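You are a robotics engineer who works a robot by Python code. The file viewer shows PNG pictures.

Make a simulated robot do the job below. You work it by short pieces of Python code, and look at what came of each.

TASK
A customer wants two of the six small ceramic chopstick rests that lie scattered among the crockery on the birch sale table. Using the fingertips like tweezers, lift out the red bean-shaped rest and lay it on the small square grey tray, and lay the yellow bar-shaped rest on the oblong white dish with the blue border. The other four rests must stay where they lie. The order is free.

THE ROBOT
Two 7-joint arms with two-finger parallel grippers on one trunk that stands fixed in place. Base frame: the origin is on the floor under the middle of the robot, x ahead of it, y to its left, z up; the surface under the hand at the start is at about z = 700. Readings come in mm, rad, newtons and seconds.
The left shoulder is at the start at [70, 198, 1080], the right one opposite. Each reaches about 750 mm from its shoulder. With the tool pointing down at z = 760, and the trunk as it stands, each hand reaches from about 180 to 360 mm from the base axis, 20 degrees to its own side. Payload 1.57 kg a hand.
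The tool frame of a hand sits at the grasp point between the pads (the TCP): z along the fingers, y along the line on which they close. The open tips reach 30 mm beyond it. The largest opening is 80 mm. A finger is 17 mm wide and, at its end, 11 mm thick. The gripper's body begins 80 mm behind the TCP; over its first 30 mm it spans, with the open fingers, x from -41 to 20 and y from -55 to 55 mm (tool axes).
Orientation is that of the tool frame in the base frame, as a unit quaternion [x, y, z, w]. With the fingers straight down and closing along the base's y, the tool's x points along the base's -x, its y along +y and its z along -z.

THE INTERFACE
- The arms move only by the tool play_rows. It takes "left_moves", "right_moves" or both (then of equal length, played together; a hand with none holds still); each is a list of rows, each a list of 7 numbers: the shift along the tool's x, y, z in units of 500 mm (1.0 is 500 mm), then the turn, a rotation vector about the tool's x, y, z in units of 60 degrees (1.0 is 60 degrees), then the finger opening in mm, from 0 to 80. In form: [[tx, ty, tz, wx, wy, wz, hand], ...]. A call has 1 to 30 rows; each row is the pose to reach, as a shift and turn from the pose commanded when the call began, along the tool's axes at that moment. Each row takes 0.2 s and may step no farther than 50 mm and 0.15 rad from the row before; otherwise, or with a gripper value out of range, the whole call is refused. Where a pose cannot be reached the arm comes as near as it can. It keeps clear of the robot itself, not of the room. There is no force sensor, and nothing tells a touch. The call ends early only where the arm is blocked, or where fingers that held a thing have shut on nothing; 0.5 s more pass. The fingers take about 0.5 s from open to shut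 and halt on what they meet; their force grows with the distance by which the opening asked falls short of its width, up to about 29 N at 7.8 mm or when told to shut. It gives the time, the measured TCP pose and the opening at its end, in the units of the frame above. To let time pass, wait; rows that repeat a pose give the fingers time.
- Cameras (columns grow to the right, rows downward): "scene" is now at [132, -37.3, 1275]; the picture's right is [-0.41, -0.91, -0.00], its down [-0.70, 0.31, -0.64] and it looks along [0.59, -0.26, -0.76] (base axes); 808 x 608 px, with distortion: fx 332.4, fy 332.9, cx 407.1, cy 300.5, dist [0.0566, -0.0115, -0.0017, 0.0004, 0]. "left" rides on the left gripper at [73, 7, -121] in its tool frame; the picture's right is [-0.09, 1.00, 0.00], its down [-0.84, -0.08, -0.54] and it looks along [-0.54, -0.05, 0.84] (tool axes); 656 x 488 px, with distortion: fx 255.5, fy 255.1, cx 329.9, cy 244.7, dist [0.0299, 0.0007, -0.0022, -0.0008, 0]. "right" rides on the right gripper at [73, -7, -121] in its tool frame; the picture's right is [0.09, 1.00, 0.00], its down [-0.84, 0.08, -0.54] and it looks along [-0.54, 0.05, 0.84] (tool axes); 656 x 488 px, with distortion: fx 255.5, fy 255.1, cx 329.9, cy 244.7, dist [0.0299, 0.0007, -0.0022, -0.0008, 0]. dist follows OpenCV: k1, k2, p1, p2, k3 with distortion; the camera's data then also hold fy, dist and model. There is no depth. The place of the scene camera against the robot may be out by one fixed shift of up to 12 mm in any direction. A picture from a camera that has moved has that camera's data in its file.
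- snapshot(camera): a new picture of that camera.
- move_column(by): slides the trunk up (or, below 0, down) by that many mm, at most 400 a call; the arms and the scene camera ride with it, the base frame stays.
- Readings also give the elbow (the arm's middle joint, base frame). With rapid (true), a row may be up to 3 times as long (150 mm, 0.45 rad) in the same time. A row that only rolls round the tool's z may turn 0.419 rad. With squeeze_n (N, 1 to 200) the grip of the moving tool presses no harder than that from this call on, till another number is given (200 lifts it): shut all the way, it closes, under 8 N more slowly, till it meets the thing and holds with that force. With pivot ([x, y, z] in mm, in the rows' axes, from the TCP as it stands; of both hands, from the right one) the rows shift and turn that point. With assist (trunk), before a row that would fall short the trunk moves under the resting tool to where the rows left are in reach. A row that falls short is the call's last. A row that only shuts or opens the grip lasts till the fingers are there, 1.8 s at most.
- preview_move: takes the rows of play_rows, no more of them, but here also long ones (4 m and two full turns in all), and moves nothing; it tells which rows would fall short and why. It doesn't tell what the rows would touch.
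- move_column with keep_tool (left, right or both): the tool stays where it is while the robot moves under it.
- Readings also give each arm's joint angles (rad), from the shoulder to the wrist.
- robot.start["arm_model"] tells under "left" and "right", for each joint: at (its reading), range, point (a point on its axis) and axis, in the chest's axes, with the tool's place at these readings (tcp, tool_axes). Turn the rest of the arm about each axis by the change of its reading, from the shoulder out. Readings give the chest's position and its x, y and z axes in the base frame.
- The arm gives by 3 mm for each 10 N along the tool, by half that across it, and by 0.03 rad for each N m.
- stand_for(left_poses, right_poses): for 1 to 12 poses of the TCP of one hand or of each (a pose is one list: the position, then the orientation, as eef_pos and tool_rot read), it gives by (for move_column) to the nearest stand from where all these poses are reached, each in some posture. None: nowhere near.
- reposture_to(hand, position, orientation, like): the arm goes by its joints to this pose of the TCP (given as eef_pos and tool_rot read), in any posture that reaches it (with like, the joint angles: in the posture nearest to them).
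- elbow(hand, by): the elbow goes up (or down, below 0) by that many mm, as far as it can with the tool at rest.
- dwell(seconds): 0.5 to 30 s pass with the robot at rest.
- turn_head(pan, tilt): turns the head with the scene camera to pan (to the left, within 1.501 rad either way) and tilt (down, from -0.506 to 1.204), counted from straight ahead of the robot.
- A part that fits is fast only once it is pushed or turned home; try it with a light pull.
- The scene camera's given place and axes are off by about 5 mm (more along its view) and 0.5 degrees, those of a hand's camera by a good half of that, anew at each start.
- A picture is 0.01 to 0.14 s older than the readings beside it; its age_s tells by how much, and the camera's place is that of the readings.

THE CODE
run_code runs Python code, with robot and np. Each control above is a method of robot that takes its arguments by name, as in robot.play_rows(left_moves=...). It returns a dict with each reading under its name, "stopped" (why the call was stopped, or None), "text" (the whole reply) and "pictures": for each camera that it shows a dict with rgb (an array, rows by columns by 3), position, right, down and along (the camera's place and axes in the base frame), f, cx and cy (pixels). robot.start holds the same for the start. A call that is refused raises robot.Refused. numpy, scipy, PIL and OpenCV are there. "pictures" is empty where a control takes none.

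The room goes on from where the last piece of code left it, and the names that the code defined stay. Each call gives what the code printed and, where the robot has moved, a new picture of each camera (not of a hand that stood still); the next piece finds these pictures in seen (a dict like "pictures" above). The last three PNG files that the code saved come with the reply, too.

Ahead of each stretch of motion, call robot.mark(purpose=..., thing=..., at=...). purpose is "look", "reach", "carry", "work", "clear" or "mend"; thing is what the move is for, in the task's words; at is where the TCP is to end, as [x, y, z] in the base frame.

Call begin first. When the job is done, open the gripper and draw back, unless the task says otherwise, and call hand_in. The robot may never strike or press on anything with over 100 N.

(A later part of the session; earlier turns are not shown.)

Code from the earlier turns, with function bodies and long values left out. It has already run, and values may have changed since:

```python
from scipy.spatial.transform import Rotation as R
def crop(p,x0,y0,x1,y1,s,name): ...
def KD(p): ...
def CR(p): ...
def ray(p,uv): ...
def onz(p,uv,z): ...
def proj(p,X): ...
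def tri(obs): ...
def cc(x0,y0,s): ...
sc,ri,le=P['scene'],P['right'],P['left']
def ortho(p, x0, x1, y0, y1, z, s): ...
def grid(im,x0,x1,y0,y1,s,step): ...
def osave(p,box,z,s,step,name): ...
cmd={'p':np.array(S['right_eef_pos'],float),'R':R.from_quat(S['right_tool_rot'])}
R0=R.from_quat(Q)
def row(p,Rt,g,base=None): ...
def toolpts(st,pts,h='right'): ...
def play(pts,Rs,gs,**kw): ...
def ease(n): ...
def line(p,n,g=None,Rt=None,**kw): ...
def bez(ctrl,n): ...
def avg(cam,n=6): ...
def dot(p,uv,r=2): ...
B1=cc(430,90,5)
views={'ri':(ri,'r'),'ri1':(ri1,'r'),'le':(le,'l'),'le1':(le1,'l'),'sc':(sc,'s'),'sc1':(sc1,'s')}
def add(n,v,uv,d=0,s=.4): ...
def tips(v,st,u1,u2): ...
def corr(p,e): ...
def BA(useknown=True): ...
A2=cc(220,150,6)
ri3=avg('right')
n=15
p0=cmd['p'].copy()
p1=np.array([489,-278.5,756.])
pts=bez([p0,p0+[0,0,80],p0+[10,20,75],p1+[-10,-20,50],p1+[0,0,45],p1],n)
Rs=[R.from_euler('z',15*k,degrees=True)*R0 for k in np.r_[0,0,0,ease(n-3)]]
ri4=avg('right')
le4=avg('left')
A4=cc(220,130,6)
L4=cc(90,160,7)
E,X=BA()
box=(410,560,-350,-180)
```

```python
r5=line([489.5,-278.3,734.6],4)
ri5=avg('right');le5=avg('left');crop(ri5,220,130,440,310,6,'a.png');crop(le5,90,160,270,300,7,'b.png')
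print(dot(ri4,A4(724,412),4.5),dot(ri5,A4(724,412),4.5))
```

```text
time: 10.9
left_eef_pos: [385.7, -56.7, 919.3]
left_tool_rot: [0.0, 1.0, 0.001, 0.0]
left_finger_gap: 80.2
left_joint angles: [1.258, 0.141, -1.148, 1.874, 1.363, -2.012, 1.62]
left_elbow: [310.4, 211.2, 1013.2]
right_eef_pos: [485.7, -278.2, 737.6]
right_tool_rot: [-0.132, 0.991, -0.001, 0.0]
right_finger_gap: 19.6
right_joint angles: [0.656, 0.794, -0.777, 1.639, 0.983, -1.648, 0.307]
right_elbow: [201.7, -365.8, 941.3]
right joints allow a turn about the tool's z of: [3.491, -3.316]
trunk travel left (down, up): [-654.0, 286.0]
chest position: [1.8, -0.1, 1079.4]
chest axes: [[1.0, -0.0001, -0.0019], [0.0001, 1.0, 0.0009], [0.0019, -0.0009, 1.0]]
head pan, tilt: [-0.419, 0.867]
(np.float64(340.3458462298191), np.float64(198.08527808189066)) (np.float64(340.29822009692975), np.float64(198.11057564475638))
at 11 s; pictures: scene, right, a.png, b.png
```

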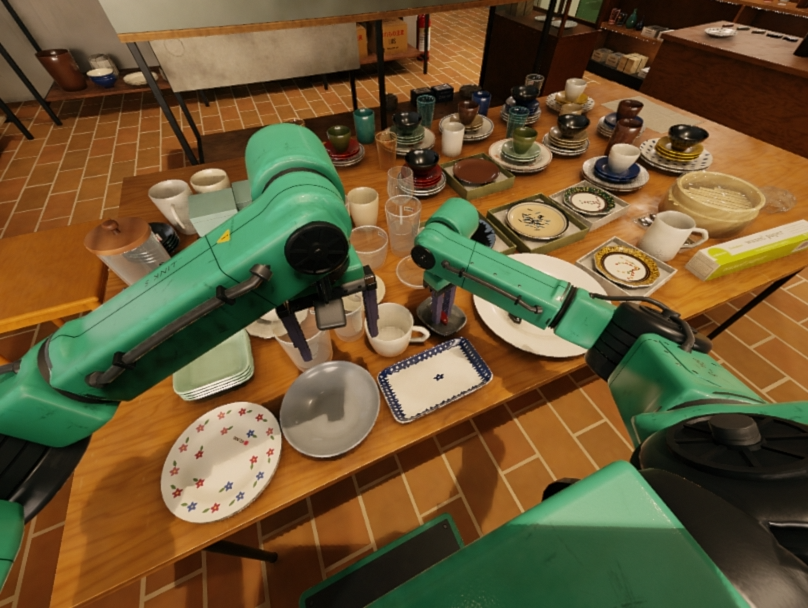

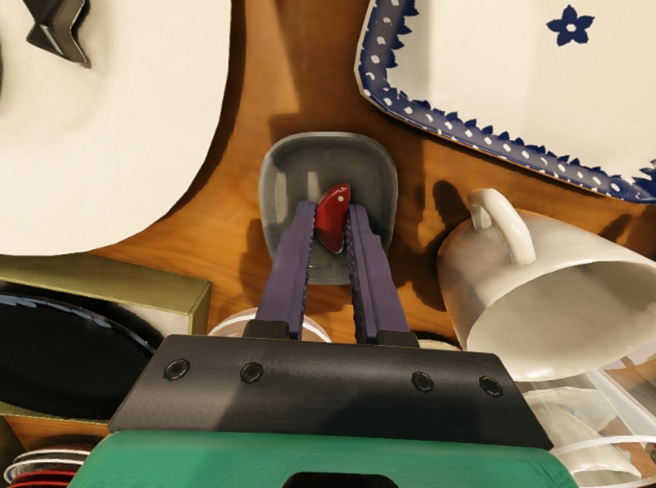

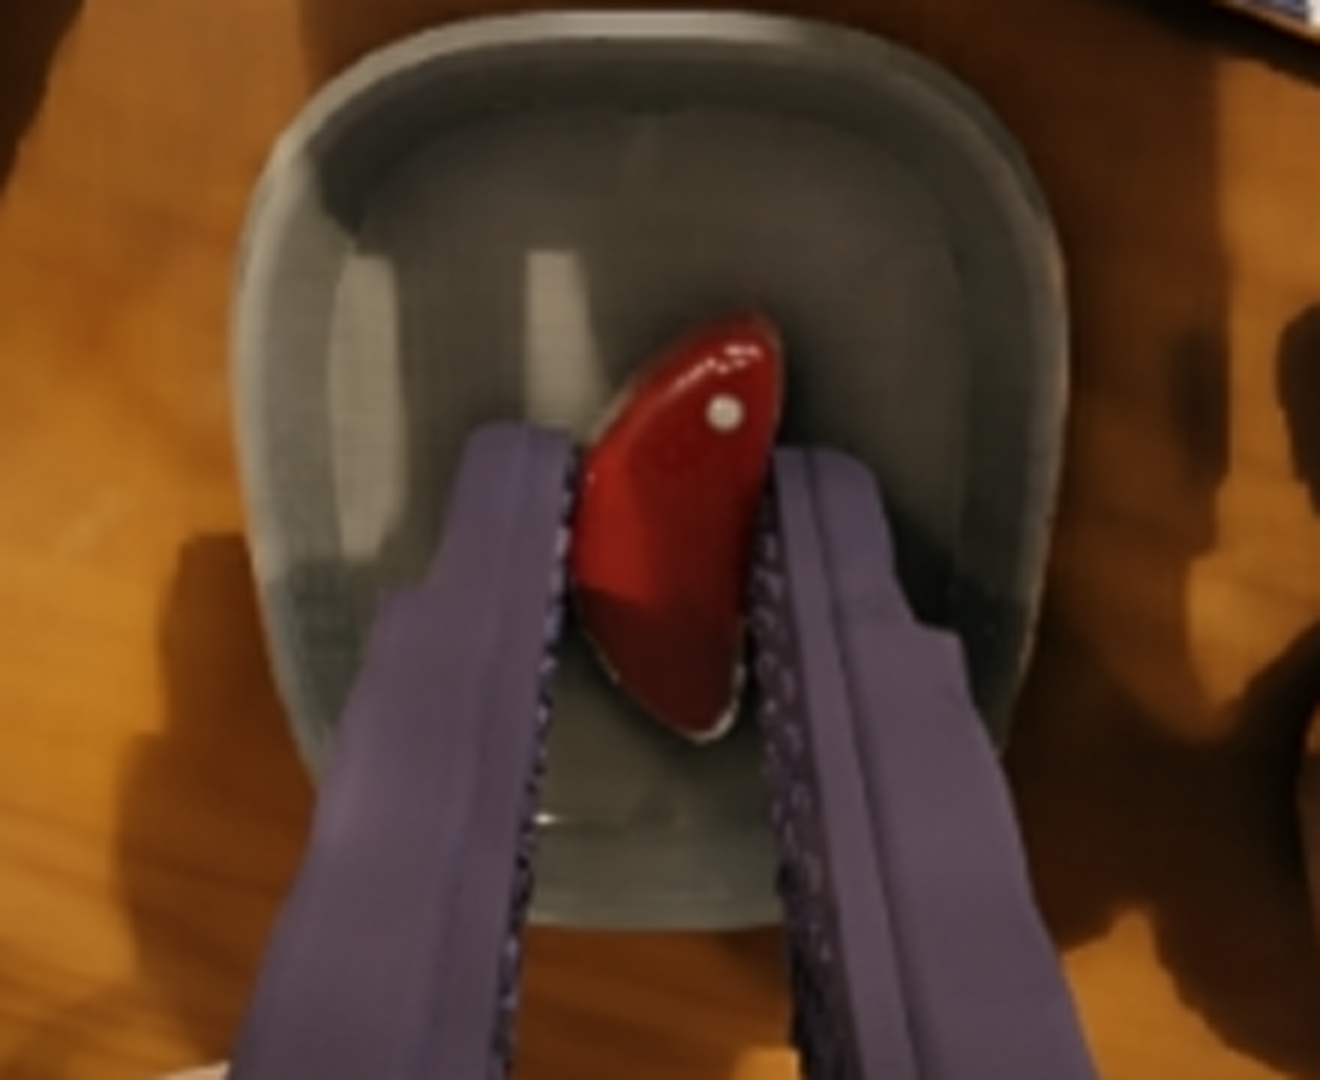

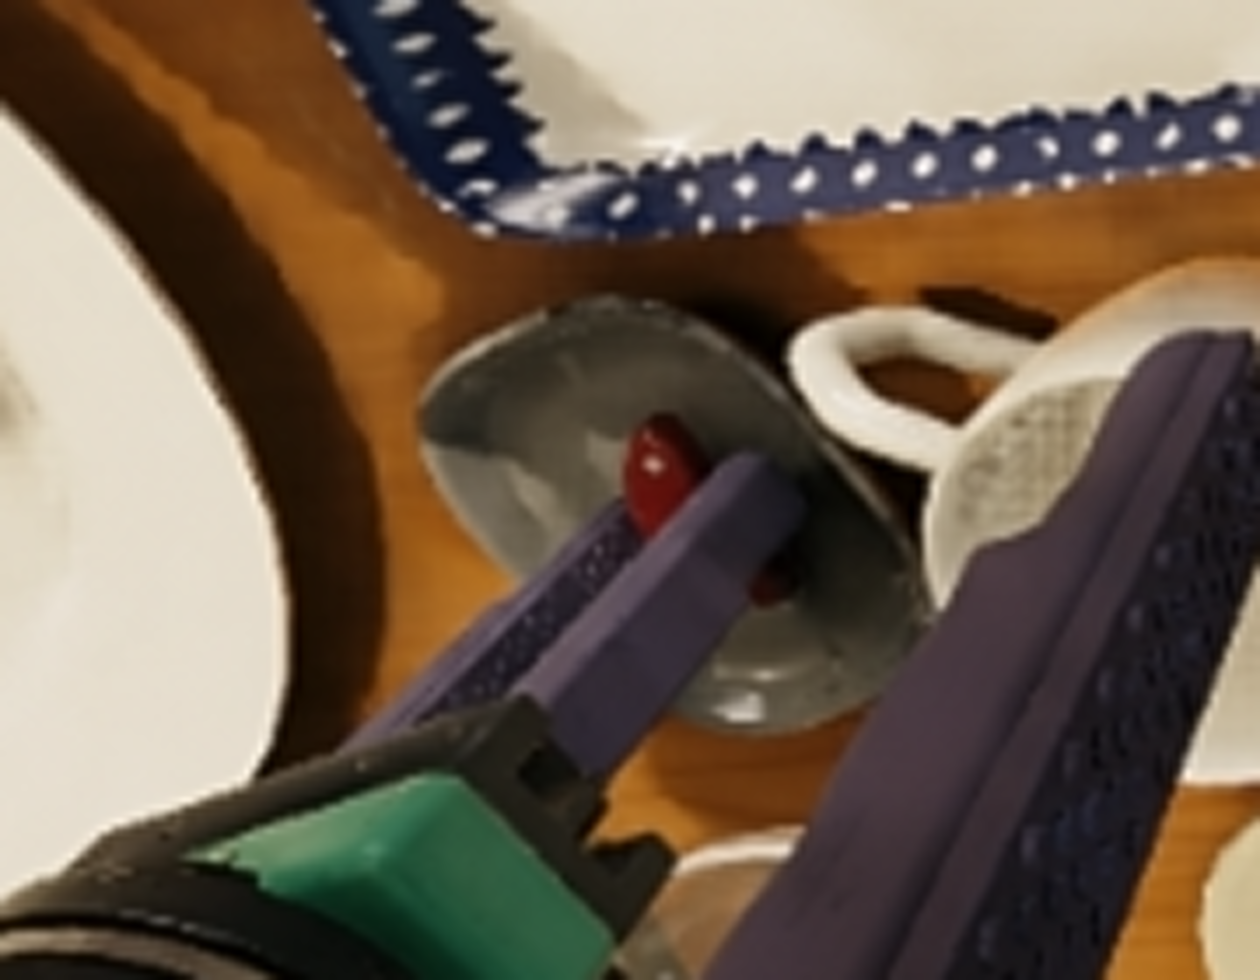

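```python
robot.mark(purpose='clear',thing='red bean-shaped rest',at=[486,-278,737])
r6=play([cmd['p']],[cmd['R']],[32])
ri6=avg('right');print(dot(ri6,A4(724,412),4.5));crop(ri6,220,130,440,310,4,'c.png')
if r6['right_finger_gap']>28 and not r6['stopped']:
    robot.mark(purpose='reach',thing='yellow bar-shaped rest',at=[471,-511.5,738])
    n=14
    p0=cmd['p'].copy();p1=np.array([474,-511.5,762.])
    pts=bez([p0,p0+[0,0,80],p0+[0,-15,75],p1+[0,25,45],p1+[0,0,40],p1],n)
    Rs=[R.from_euler('z',15*(1-k),degrees=True)*R0 for k in np.r_[0,0,0,ease(n-3)]]
    r7=play(pts,Rs,[32]*n)
    ri7=avg('right');crop(ri7,220,130,440,310,6,'a.png')
    osave(corr(ri7,E['r']),(380,540,-590,-420),715,5,10,'b.png')
```

```text
time: 11.7
left_eef_pos: [385.6, -55.7, 919.9]
left_tool_rot: [0.0, 1.0, 0.001, 0.0]
left_finger_gap: 80.2
left_joint angles: [1.258, 0.141, -1.147, 1.873, 1.363, -2.012, 1.62]
left_elbow: [310.4, 211.2, 1013.2]
right_eef_pos: [487.0, -277.1, 737.4]
right_tool_rot: [-0.132, 0.991, 0.0, 0.0]
right_finger_gap: 31.5
right_joint angles: [0.654, 0.796, -0.777, 1.641, 0.983, -1.646, 0.307]
right_elbow: [201.7, -365.8, 941.3]
right joints allow a turn about the tool's z of: [3.491, -3.316]
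trunk travel left (down, up): [-654.0, 286.0]
chest position: [1.5, 0.4, 1079.3]
chest axes: [[1.0, 0.0001, -0.0016], [-0.0001, 1.0, 0.0004], [0.0016, -0.0004, 1.0]]
head pan, tilt: [-0.419, 0.867]
(np.float64(341.2659068085431), np.float64(199.24089552294743))
time: 15.0
left_eef_pos: [386.5, -56.7, 920.1]
left_tool_rot: [0.0, 1.0, 0.001, 0.0]
left_finger_gap: 80.2
left_joint angles: [1.258, 0.143, -1.147, 1.878, 1.365, -2.014, 1.621]
left_elbow: [312.8, 209.2, 1016.0]
right_eef_pos: [472.2, -510.5, 761.9]
right_tool_rot: [-0.003, 1.0, 0.001, -0.002]
right_finger_gap: 31.5
right_joint angles: [0.785, 0.962, -0.618, 1.051, 1.08, -1.58, -0.126]
right_elbow: [197.4, -395.0, 984.2]
right joints allow a turn about the tool's z of: [3.316, -2.793]
trunk travel left (down, up): [-654.0, 286.0]
chest position: [2.3, -2.0, 1080.2]
chest axes: [[1.0, 0.0, -0.0027], [0.0, 1.0, 0.0016], [0.0027, -0.0016, 1.0]]
head pan, tilt: [-0.419, 0.867]
at 15 s; pictures: scene, right, c.png, a.png, b.png
```

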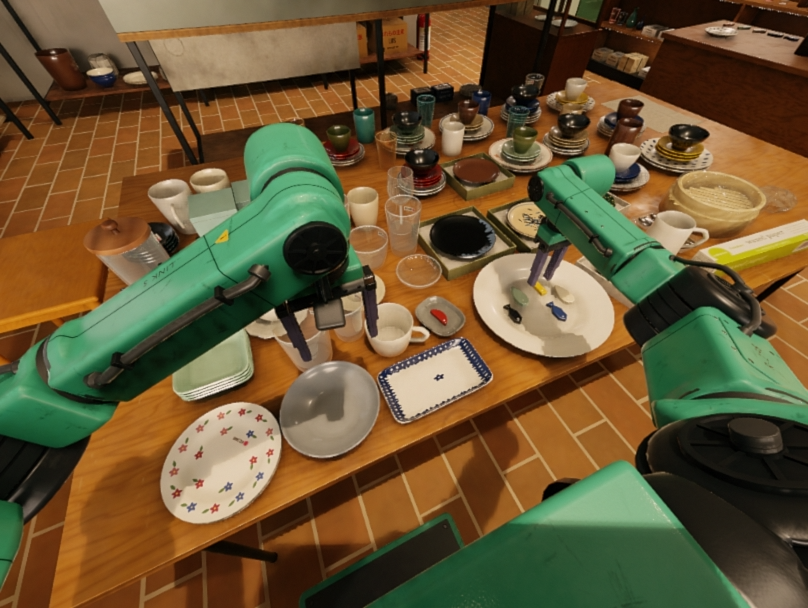

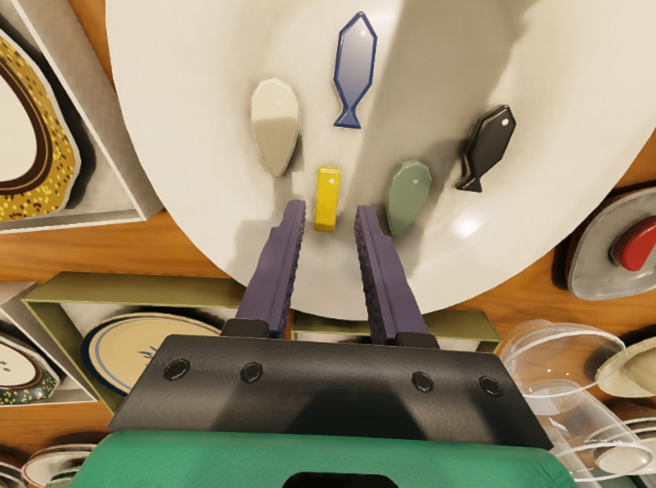

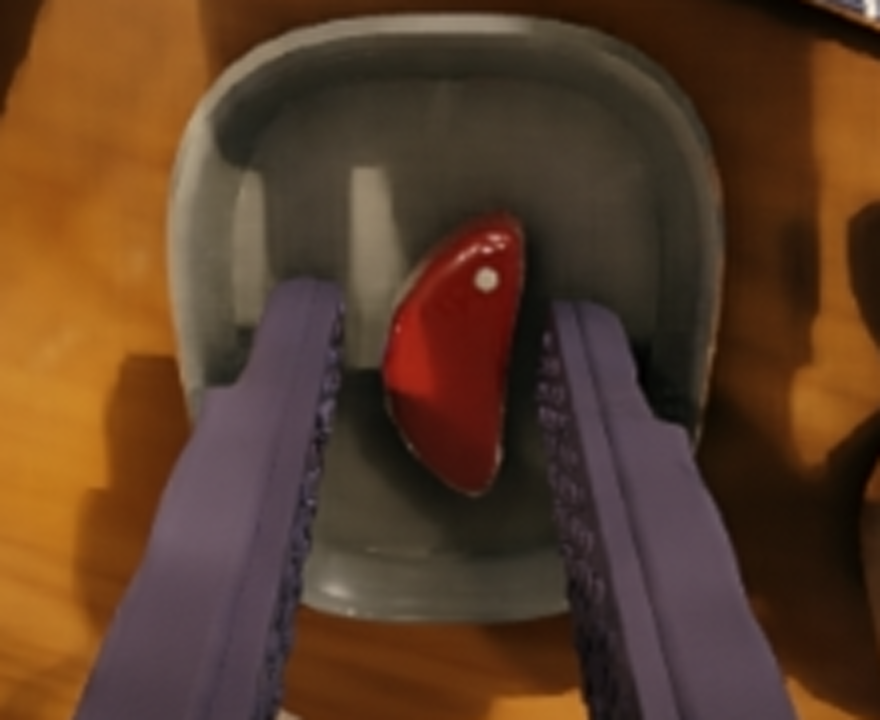

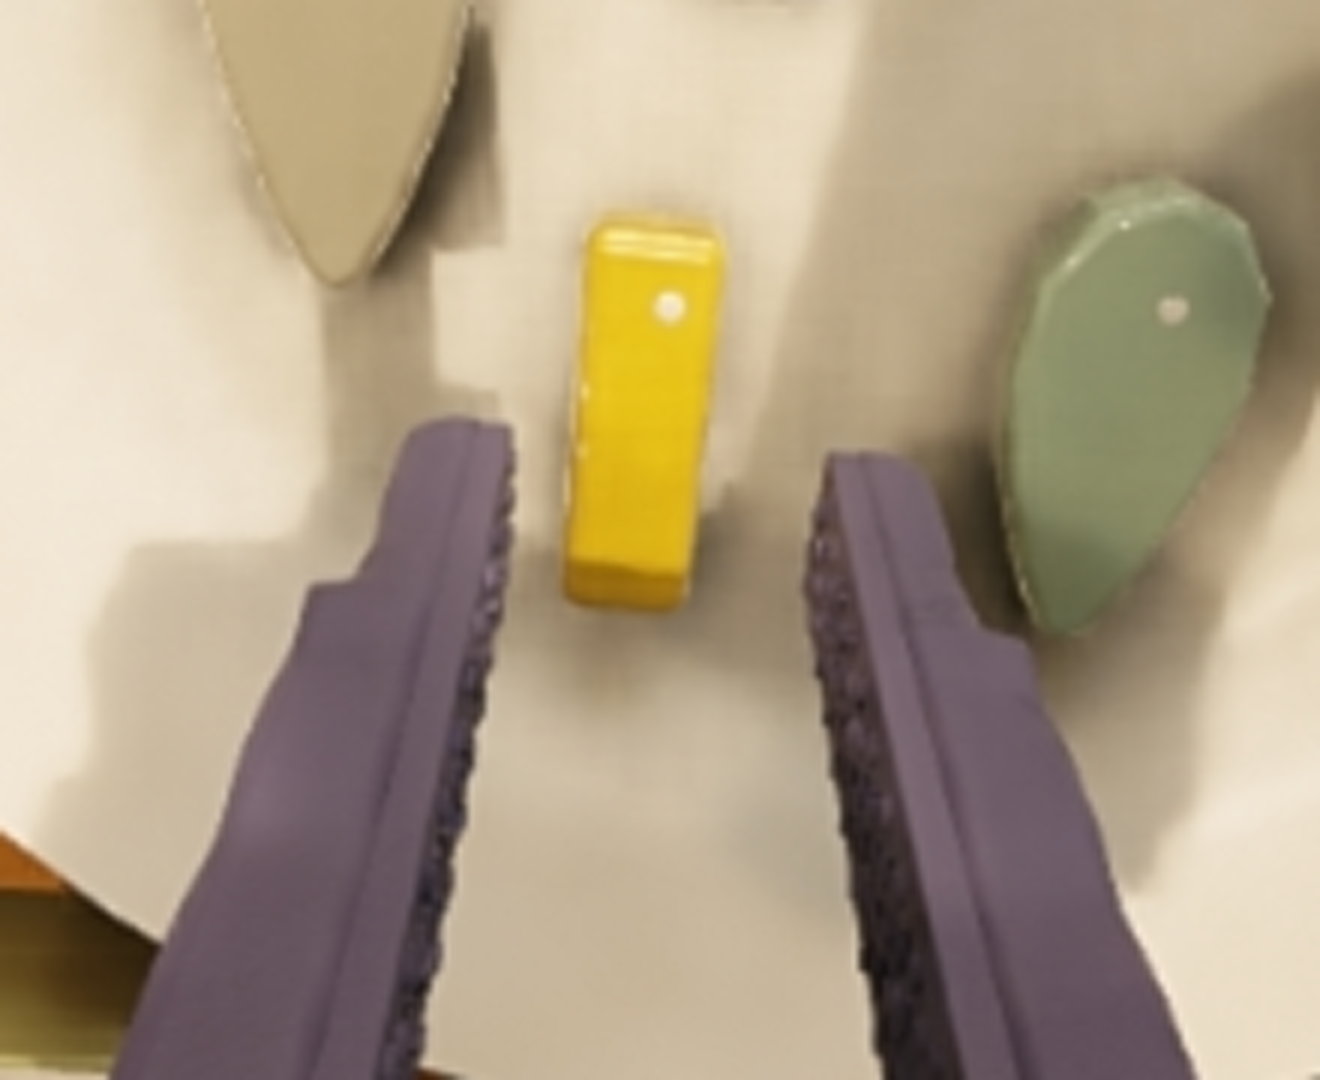

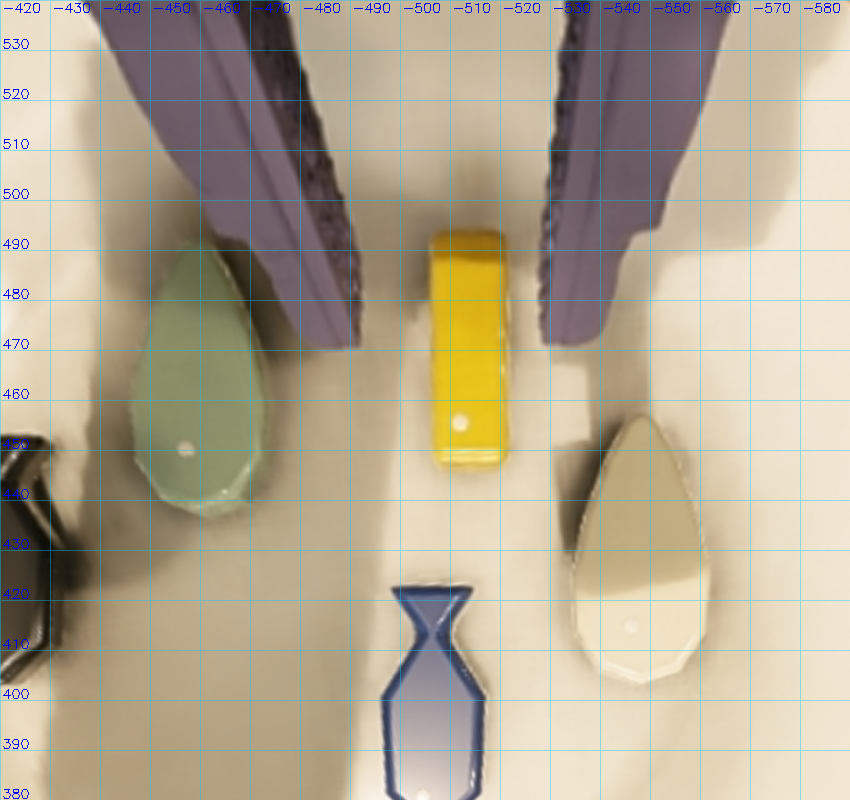

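```python
robot.mark(purpose='reach',thing='yellow bar-shaped rest',at=[470.5,-513.3,738])
r8=line(cmd['p']+[-1.2,-2.8,-24.2],4)
ri8=avg('right');le8=avg('left');crop(ri8,220,130,440,310,6,'a.png');crop(le8,0,160,120,290,7,'b.png')
```

```text
time: 16.0
left_eef_pos: [386.4, -56.7, 920.2]
left_tool_rot: [0.0, 1.0, 0.001, 0.0]
left_finger_gap: 80.2
left_joint angles: [1.258, 0.143, -1.147, 1.878, 1.365, -2.014, 1.621]
left_elbow: [312.8, 209.2, 1016.0]
right_eef_pos: [470.1, -513.5, 737.9]
right_tool_rot: [-0.003, 1.0, 0.001, -0.002]
right_finger_gap: 31.5
right_joint angles: [0.777, 0.925, -0.635, 0.972, 1.066, -1.518, -0.162]
right_elbow: [199.4, -387.3, 980.8]
right joints allow a turn about the tool's z of: [3.316, -2.793]
trunk travel left (down, up): [-654.0, 286.0]
chest position: [2.3, -2.0, 1080.2]
chest axes: [[1.0, 0.0, -0.0027], [0.0, 1.0, 0.0016], [0.0027, -0.0016, 1.0]]
head pan, tilt: [-0.419, 0.867]
at 16 s; pictures: scene, right, a.png, b.png
```

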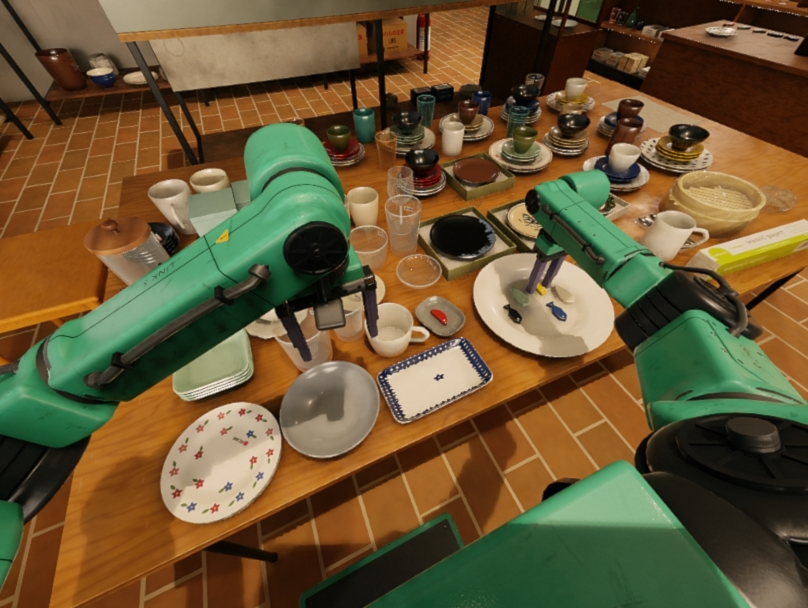

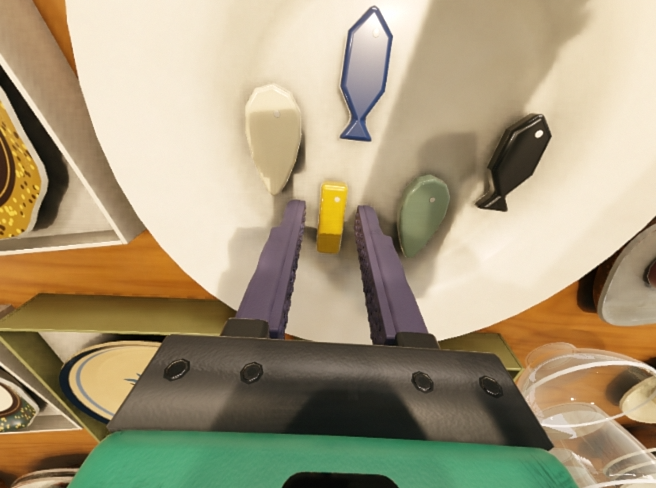

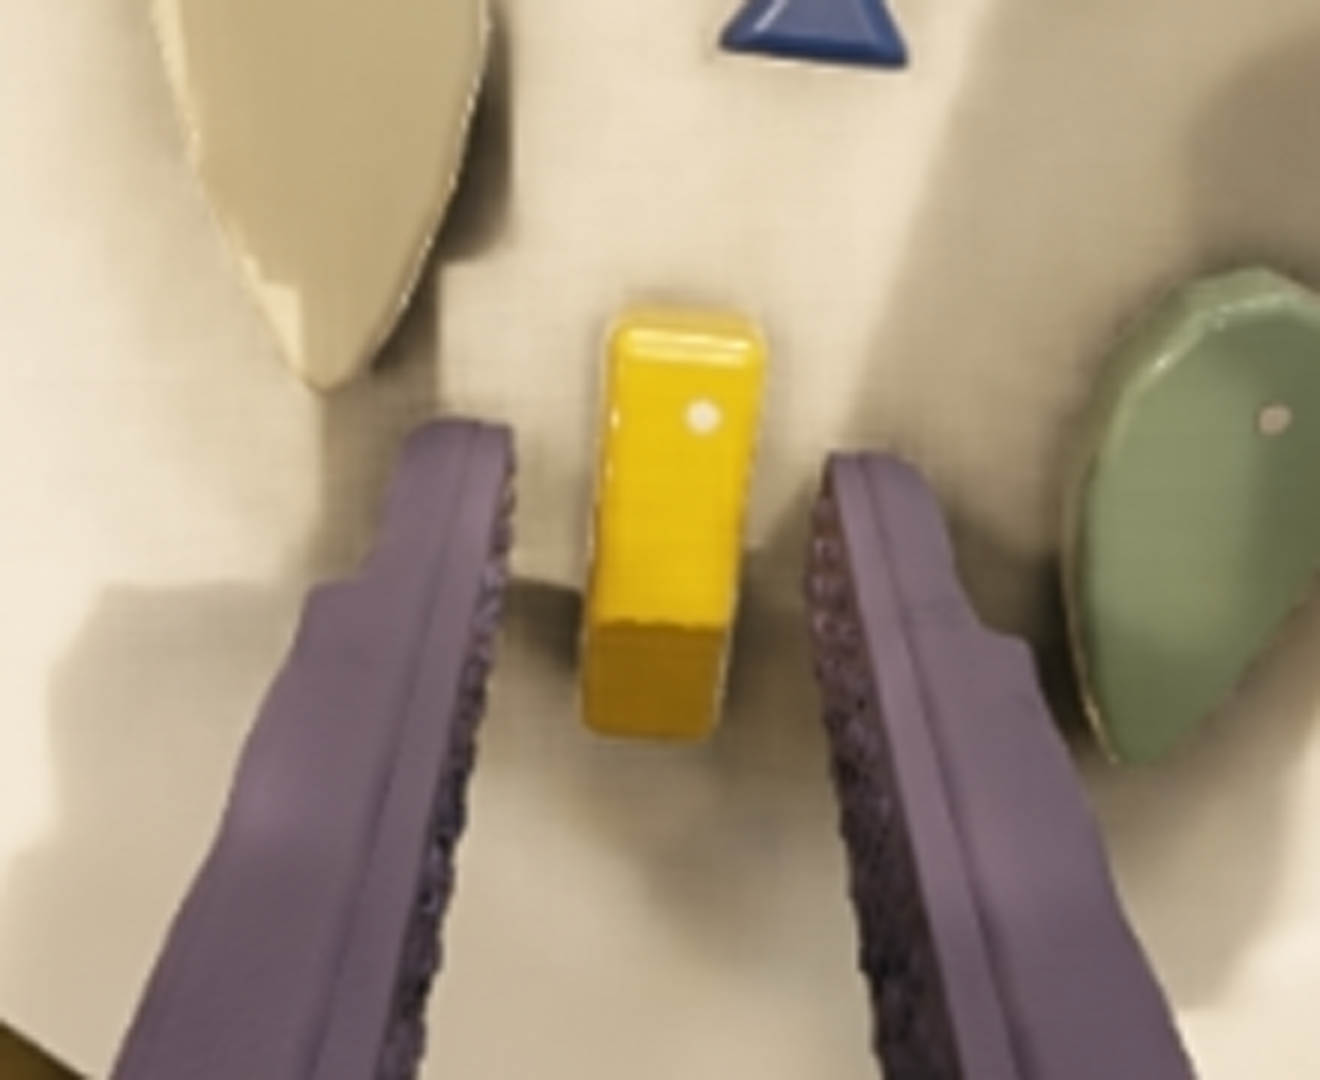

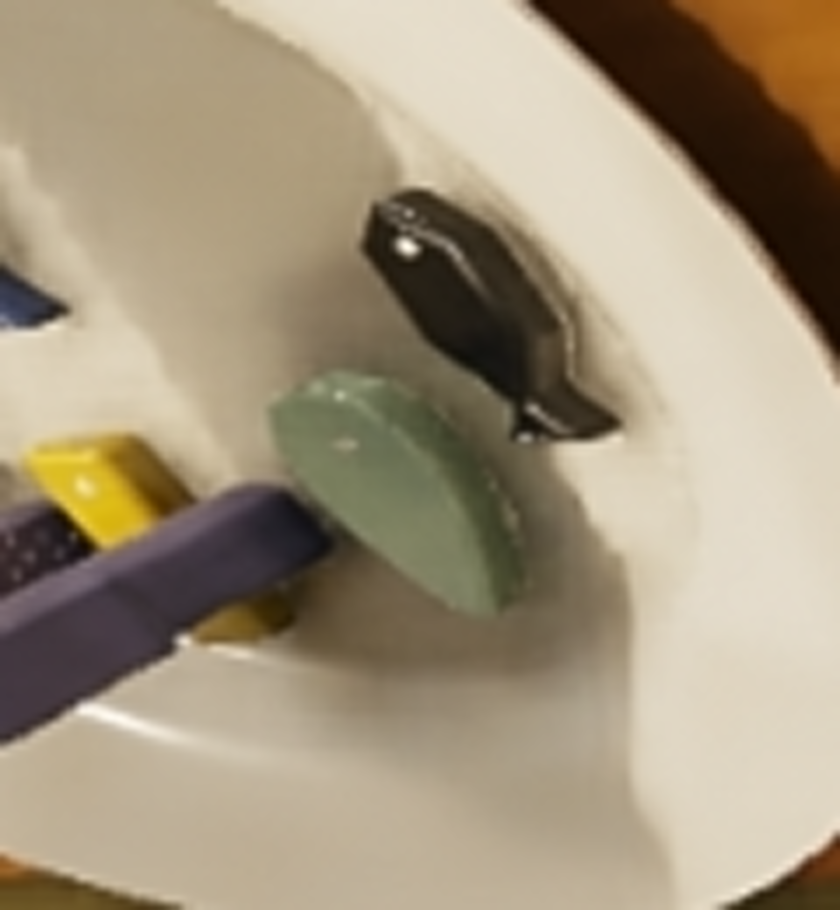

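```python
r9=play([cmd['p']],[cmd['R']],[0],squeeze_n=12)
ri9=avg('right');print(dot(ri9,A4(702,417),4.5))
n=17
p0=cmd['p'].copy();p1=np.array([368,-215,754.])
pts=bez([p0,p0+[0,0,80],p0+[-8,25,75],p1+[10,-30,50],p1+[0,0,45],p1],n)
pv=robot.preview_move(right_moves=[row(p,R0,0) for p in pts]);print(pv['text'])
if 11<r9['right_finger_gap']<18 and 'every row is in reach' in pv['text']:
    robot.mark(purpose='carry',thing='yellow bar-shaped rest',at=[366,-215,736])
    r10=play(pts,[R0]*n,[0]*n)
    ri10=avg('right');le10=avg('left');print(dot(ri10,A4(702,417),4.5))
    crop(ri10,220,130,440,310,6,'a.png');crop(le10,90,70,310,220,6,'b.png')
```

```text
time: 17.4
left_eef_pos: [386.3, -56.7, 920.2]
left_tool_rot: [0.0, 1.0, 0.001, 0.0]
left_finger_gap: 80.2
left_joint angles: [1.258, 0.143, -1.147, 1.876, 1.365, -2.012, 1.62]
left_elbow: [312.8, 209.2, 1016.0]
right_eef_pos: [469.6, -513.7, 737.8]
right_tool_rot: [0.001, 1.0, -0.001, -0.002]
right_finger_gap: 15.2
right_joint angles: [0.771, 0.927, -0.632, 0.977, 1.066, -1.517, -0.152]
right_elbow: [199.4, -387.3, 980.8]
right joints allow a turn about the tool's z of: [3.316, -2.793]
trunk travel left (down, up): [-654.0, 286.0]
chest position: [2.0, -1.9, 1080.2]
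chest axes: [[1.0, -0.0001, -0.0024], [0.0001, 1.0, 0.0015], [0.0024, -0.0015, 1.0]]
head pan, tilt: [-0.419, 0.867]
(np.float64(335.8196862145339), np.float64(200.08988839057557))
every row is in reach
time: 21.2
left_eef_pos: [386.4, -56.8, 920.1]
left_tool_rot: [0.0, 1.0, 0.001, 0.0]
left_finger_gap: 80.2
left_joint angles: [1.258, 0.14, -1.147, 1.873, 1.365, -2.012, 1.62]
left_elbow: [309.0, 207.4, 1014.1]
right_eef_pos: [365.5, -215.4, 755.2]
right_tool_rot: [0.001, 1.0, 0.0, -0.002]
right_finger_gap: 15.2
right_joint angles: [0.33, 1.035, -0.712, 2.297, 0.984, -1.679, 0.972]
right_elbow: [134.5, -404.6, 952.2]
right joints allow a turn about the tool's z of: [2.269, -4.014]
trunk travel left (down, up): [-654.0, 286.0]
chest position: [1.9, -1.0, 1080.4]
chest axes: [[1.0, 0.0, -0.0023], [0.0, 1.0, 0.0011], [0.0023, -0.0011, 1.0]]
head pan, tilt: [-0.419, 0.867]
(np.float64(335.9115731962416), np.float64(199.94974720993747))
at 21 s; pictures: scene, right, a.png, b.png
```

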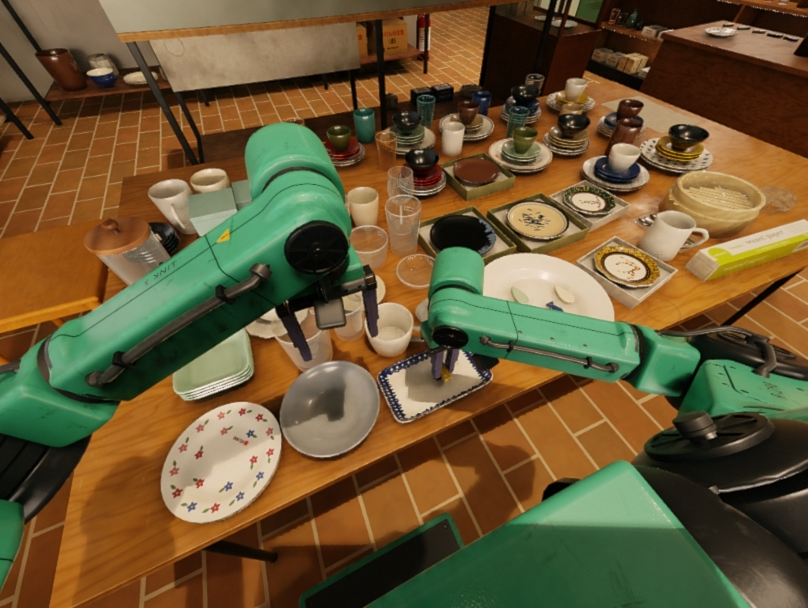

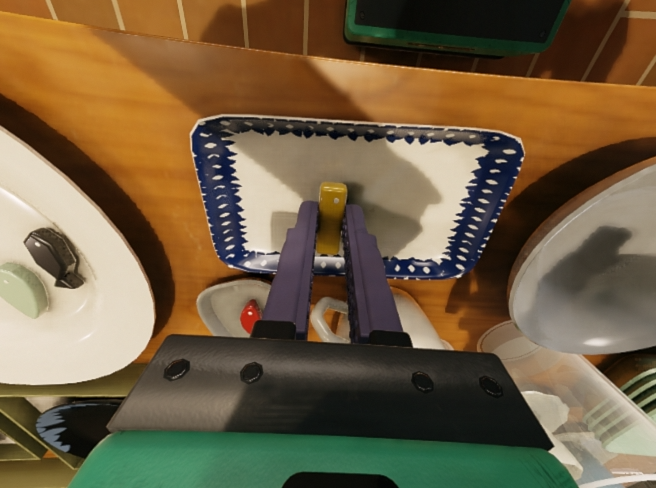

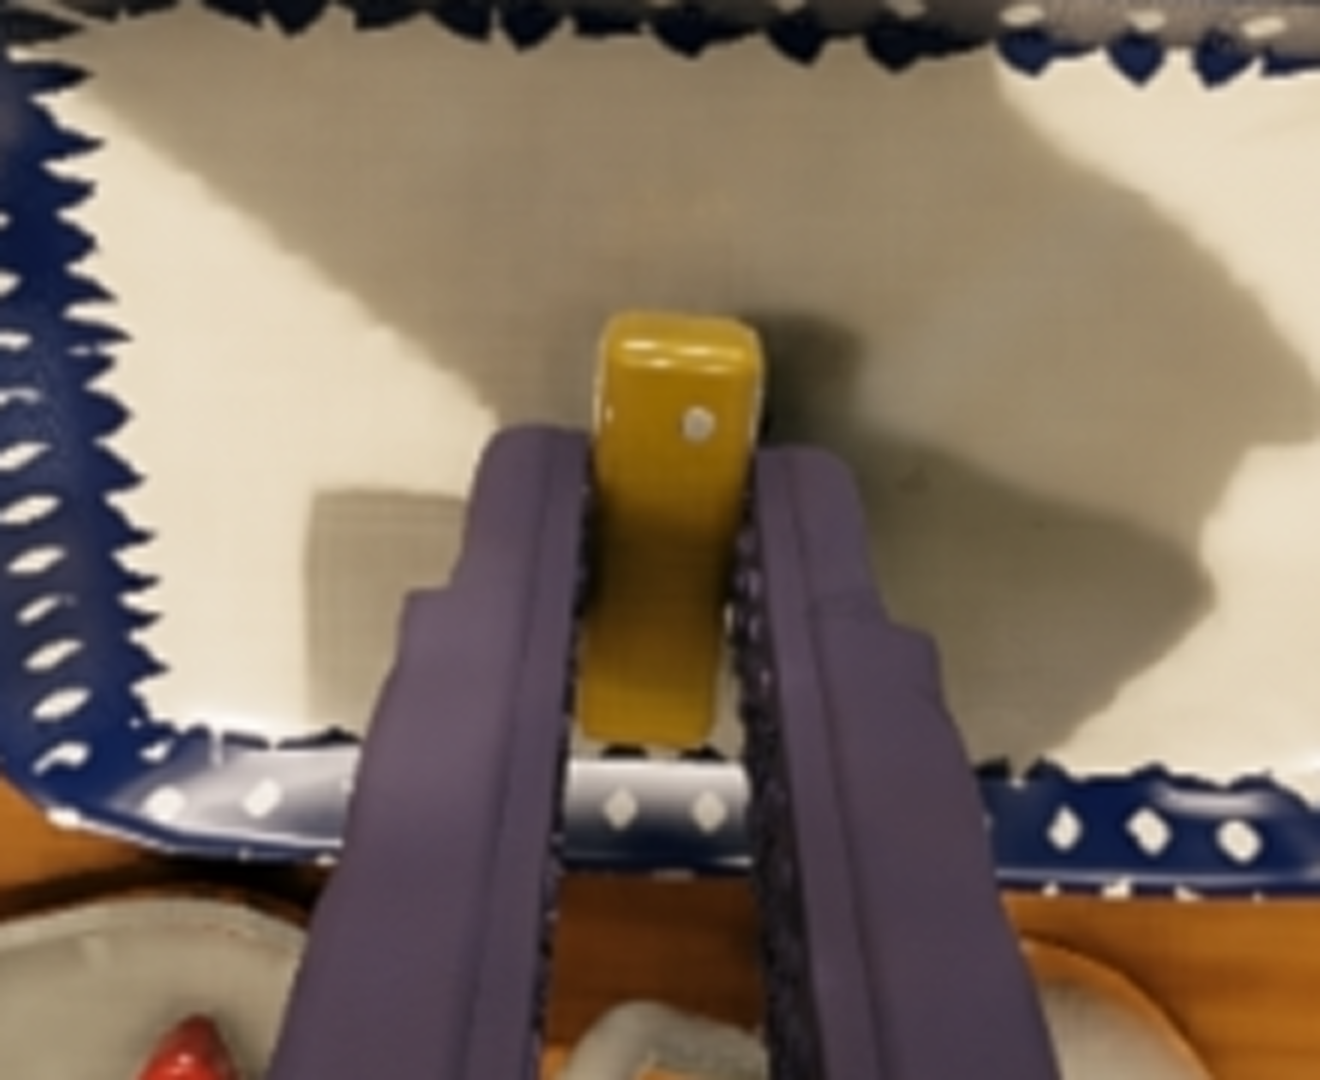

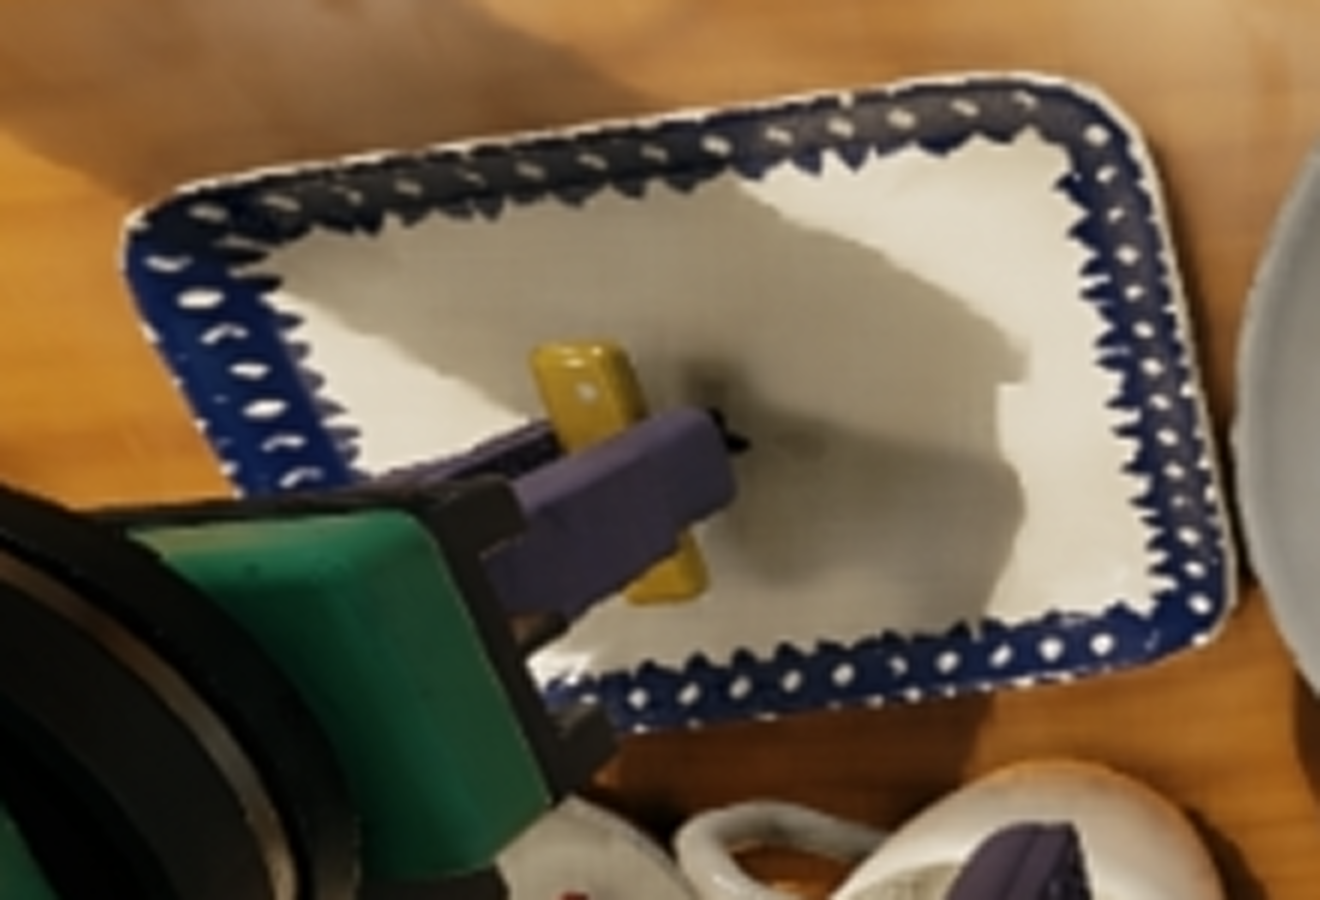

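```python
r11=line([368.5,-214.5,734.8],4)
ri11=avg('right');le11=avg('left');print(dot(ri11,A4(702,417),4.5))
crop(ri11,220,130,440,310,6,'a.png');crop(le11,90,70,310,220,6,'b.png')
```

```text
time: 22.3
left_eef_pos: [386.9, -56.7, 919.9]
left_tool_rot: [0.0, 1.0, 0.001, 0.0]
left_finger_gap: 80.2
left_joint angles: [1.258, 0.14, -1.147, 1.873, 1.363, -2.012, 1.62]
left_elbow: [309.0, 207.4, 1014.1]
right_eef_pos: [365.3, -215.9, 737.2]
right_tool_rot: [0.001, 1.0, 0.0, 0.001]
right_finger_gap: 15.2
right_joint angles: [0.307, 1.021, -0.744, 2.258, 0.934, -1.635, 0.956]
right_elbow: [133.4, -403.0, 948.9]
right joints allow a turn about the tool's z of: [2.443, -4.014]
trunk travel left (down, up): [-654.0, 286.0]
chest position: [2.8, -0.7, 1079.1]
chest axes: [[1.0, 0.0, -0.0015], [0.0, 1.0, 0.0007], [0.0015, -0.0007, 1.0]]
head pan, tilt: [-0.419, 0.867]
(np.float64(335.6743513834101), np.float64(200.08668289207046))
at 22 s; pictures: scene, right, a.png, b.png
```

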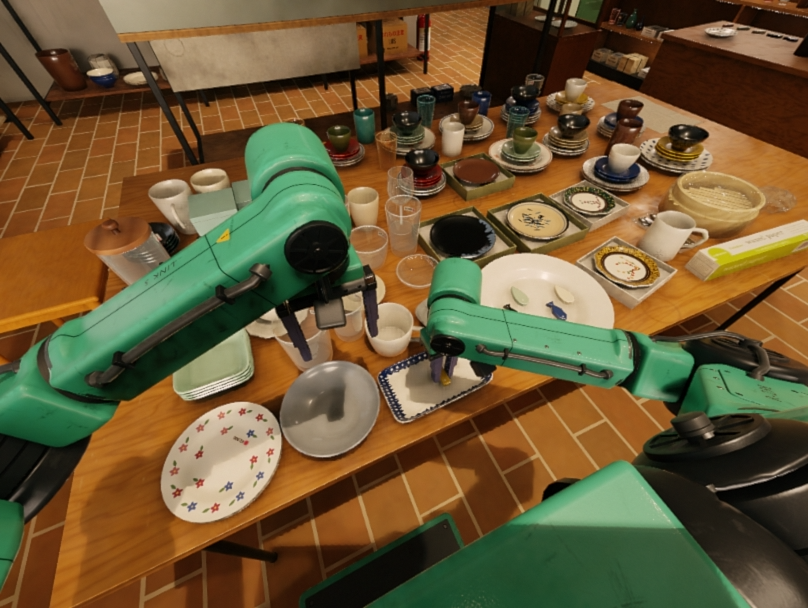

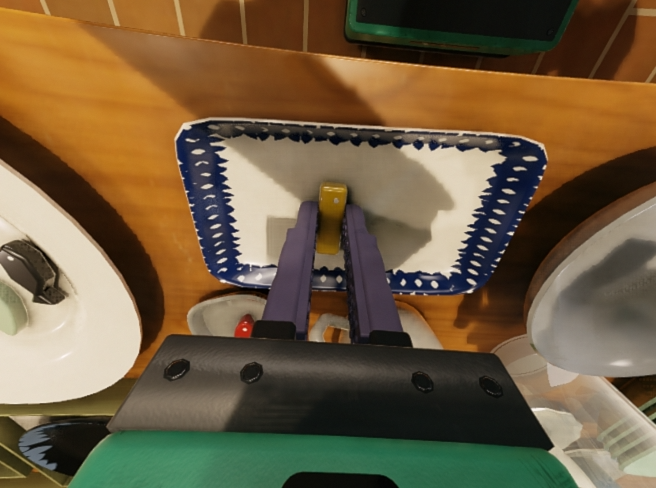

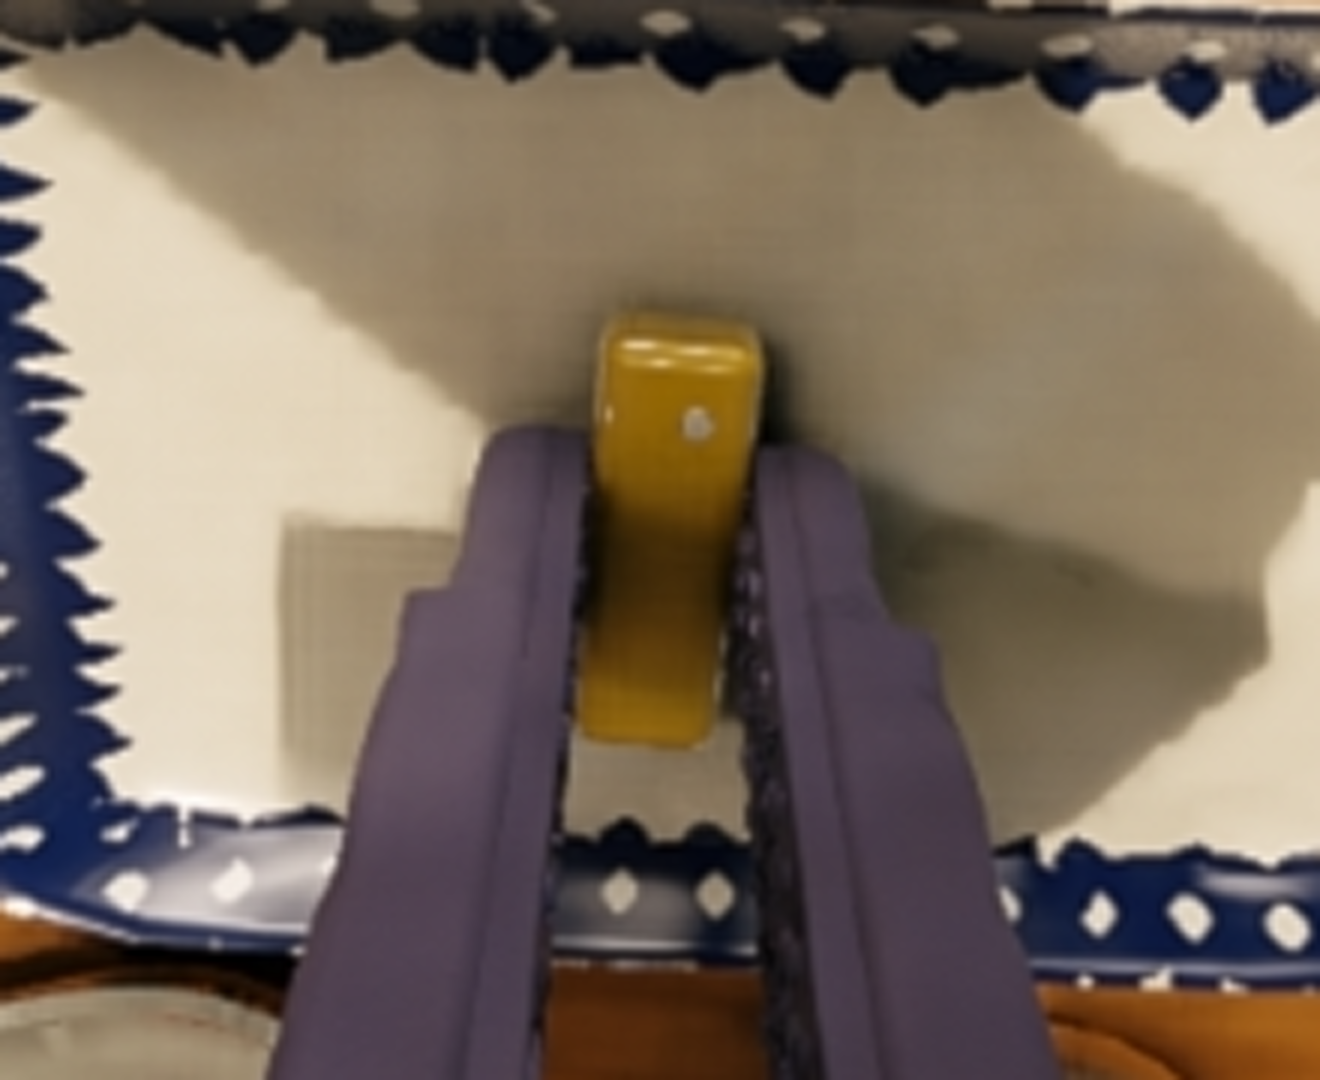

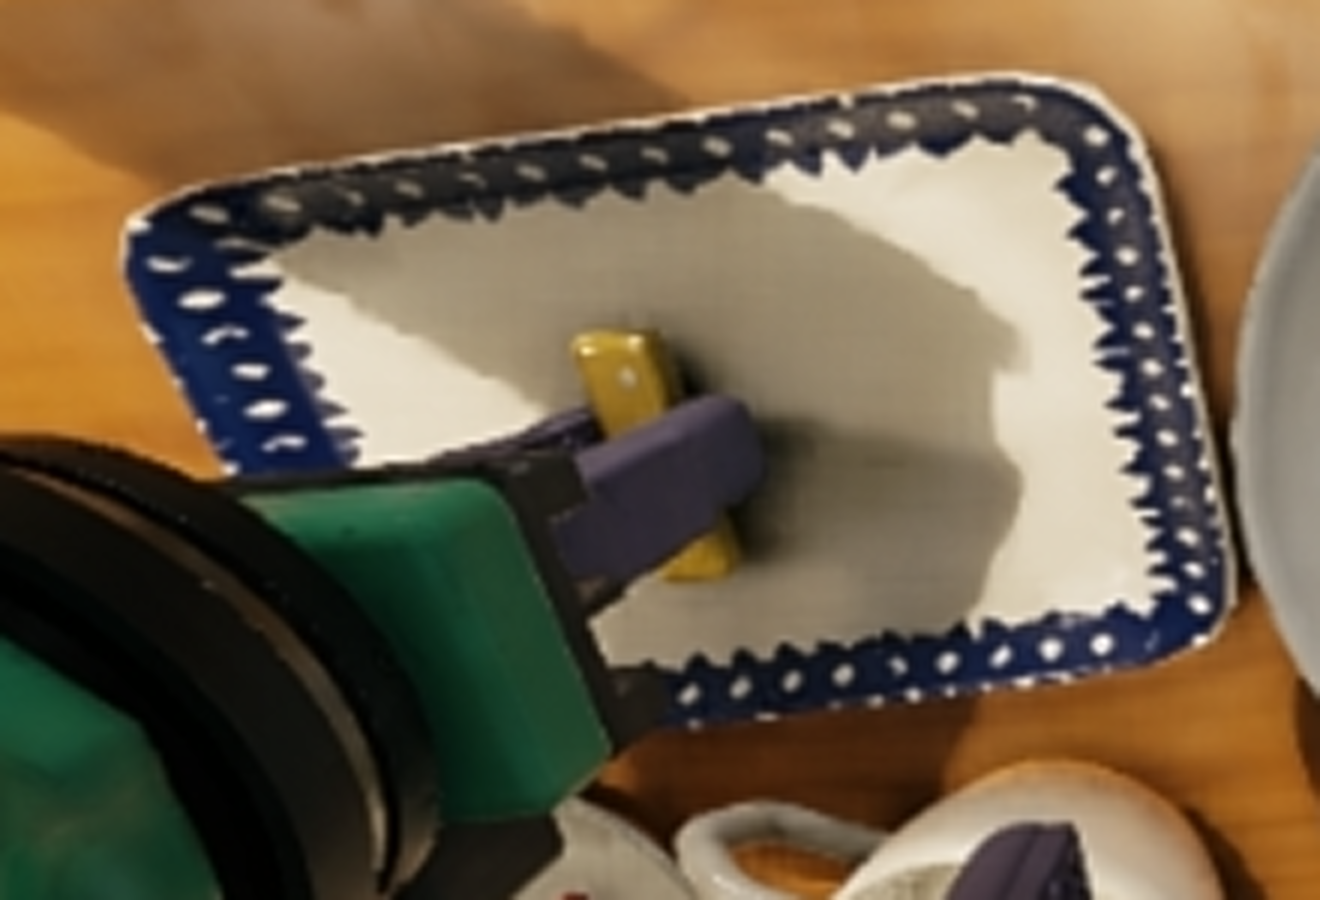

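```python
end=np.array([350,-310,880.])
robot.mark(purpose='clear',thing='yellow bar-shaped rest',at=end.tolist())
r12=play([cmd['p']],[cmd['R']],[34])
if r12['right_finger_gap']>26 and not r12['stopped']:
    n=9;p0=cmd['p'].copy()
    pts=bez([p0,p0+[0,0,60],p0+[0,-5,100],end],n)
    r13=play(pts,[R0]*n,[34,34,40,50,60,70,80,80,80])
riE=avg('right');leE=avg('left');scE=avg('scene')
box=(280,600,-640,-100)
osave(corr(leE,E['l']),box,715,2.2,50,'a.png');osave(corr(le,E['l']),box,715,2.2,50,'b.png');osave(corr(riE,E['r']),box,715,2.2,50,'c.png')
```

```text
time: 22.8
left_eef_pos: [387.0, -56.5, 919.7]
left_tool_rot: [0.0, 1.0, 0.001, 0.0]
left_finger_gap: 80.2
left_joint angles: [1.258, 0.14, -1.147, 1.871, 1.363, -2.012, 1.618]
left_elbow: [309.0, 207.4, 1014.1]
right_eef_pos: [364.3, -215.1, 738.4]
right_tool_rot: [0.001, 1.0, 0.0, 0.001]
right_finger_gap: 34.8
right_joint angles: [0.307, 1.021, -0.744, 2.262, 0.934, -1.635, 0.958]
right_elbow: [133.4, -403.0, 948.9]
right joints allow a turn about the tool's z of: [2.443, -4.014]
trunk travel left (down, up): [-654.0, 286.0]
chest position: [2.6, -0.5, 1079.0]
chest axes: [[1.0, 0.0, -0.0013], [0.0, 1.0, 0.0005], [0.0013, -0.0005, 1.0]]
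head pan, tilt: [-0.419, 0.867]
time: 25.1
left_eef_pos: [386.6, -56.3, 920.8]
left_tool_rot: [0.0, 1.0, 0.001, 0.0]
left_finger_gap: 80.2
left_joint angles: [1.257, 0.141, -1.148, 1.873, 1.361, -2.011, 1.618]
left_elbow: [313.6, 208.6, 1016.8]
right_eef_pos: [346.5, -308.4, 883.6]
right_tool_rot: [0.001, 1.0, 0.001, 0.002]
right_finger_gap: 80.1
right_joint angles: [0.295, 1.784, -0.291, 2.414, 1.712, -1.424, 0.773]
right_elbow: [82.4, -442.4, 1130.3]
right joints allow a turn about the tool's z of: [2.269, -3.665]
trunk travel left (down, up): [-654.0, 286.0]
chest position: [2.8, -1.2, 1080.3]
chest axes: [[1.0, 0.0, -0.0023], [0.0, 1.0, 0.0014], [0.0023, -0.0014, 1.0]]
head pan, tilt: [-0.419, 0.867]
at 25 s; pictures: scene, right, a.png, b.png, c.png
```

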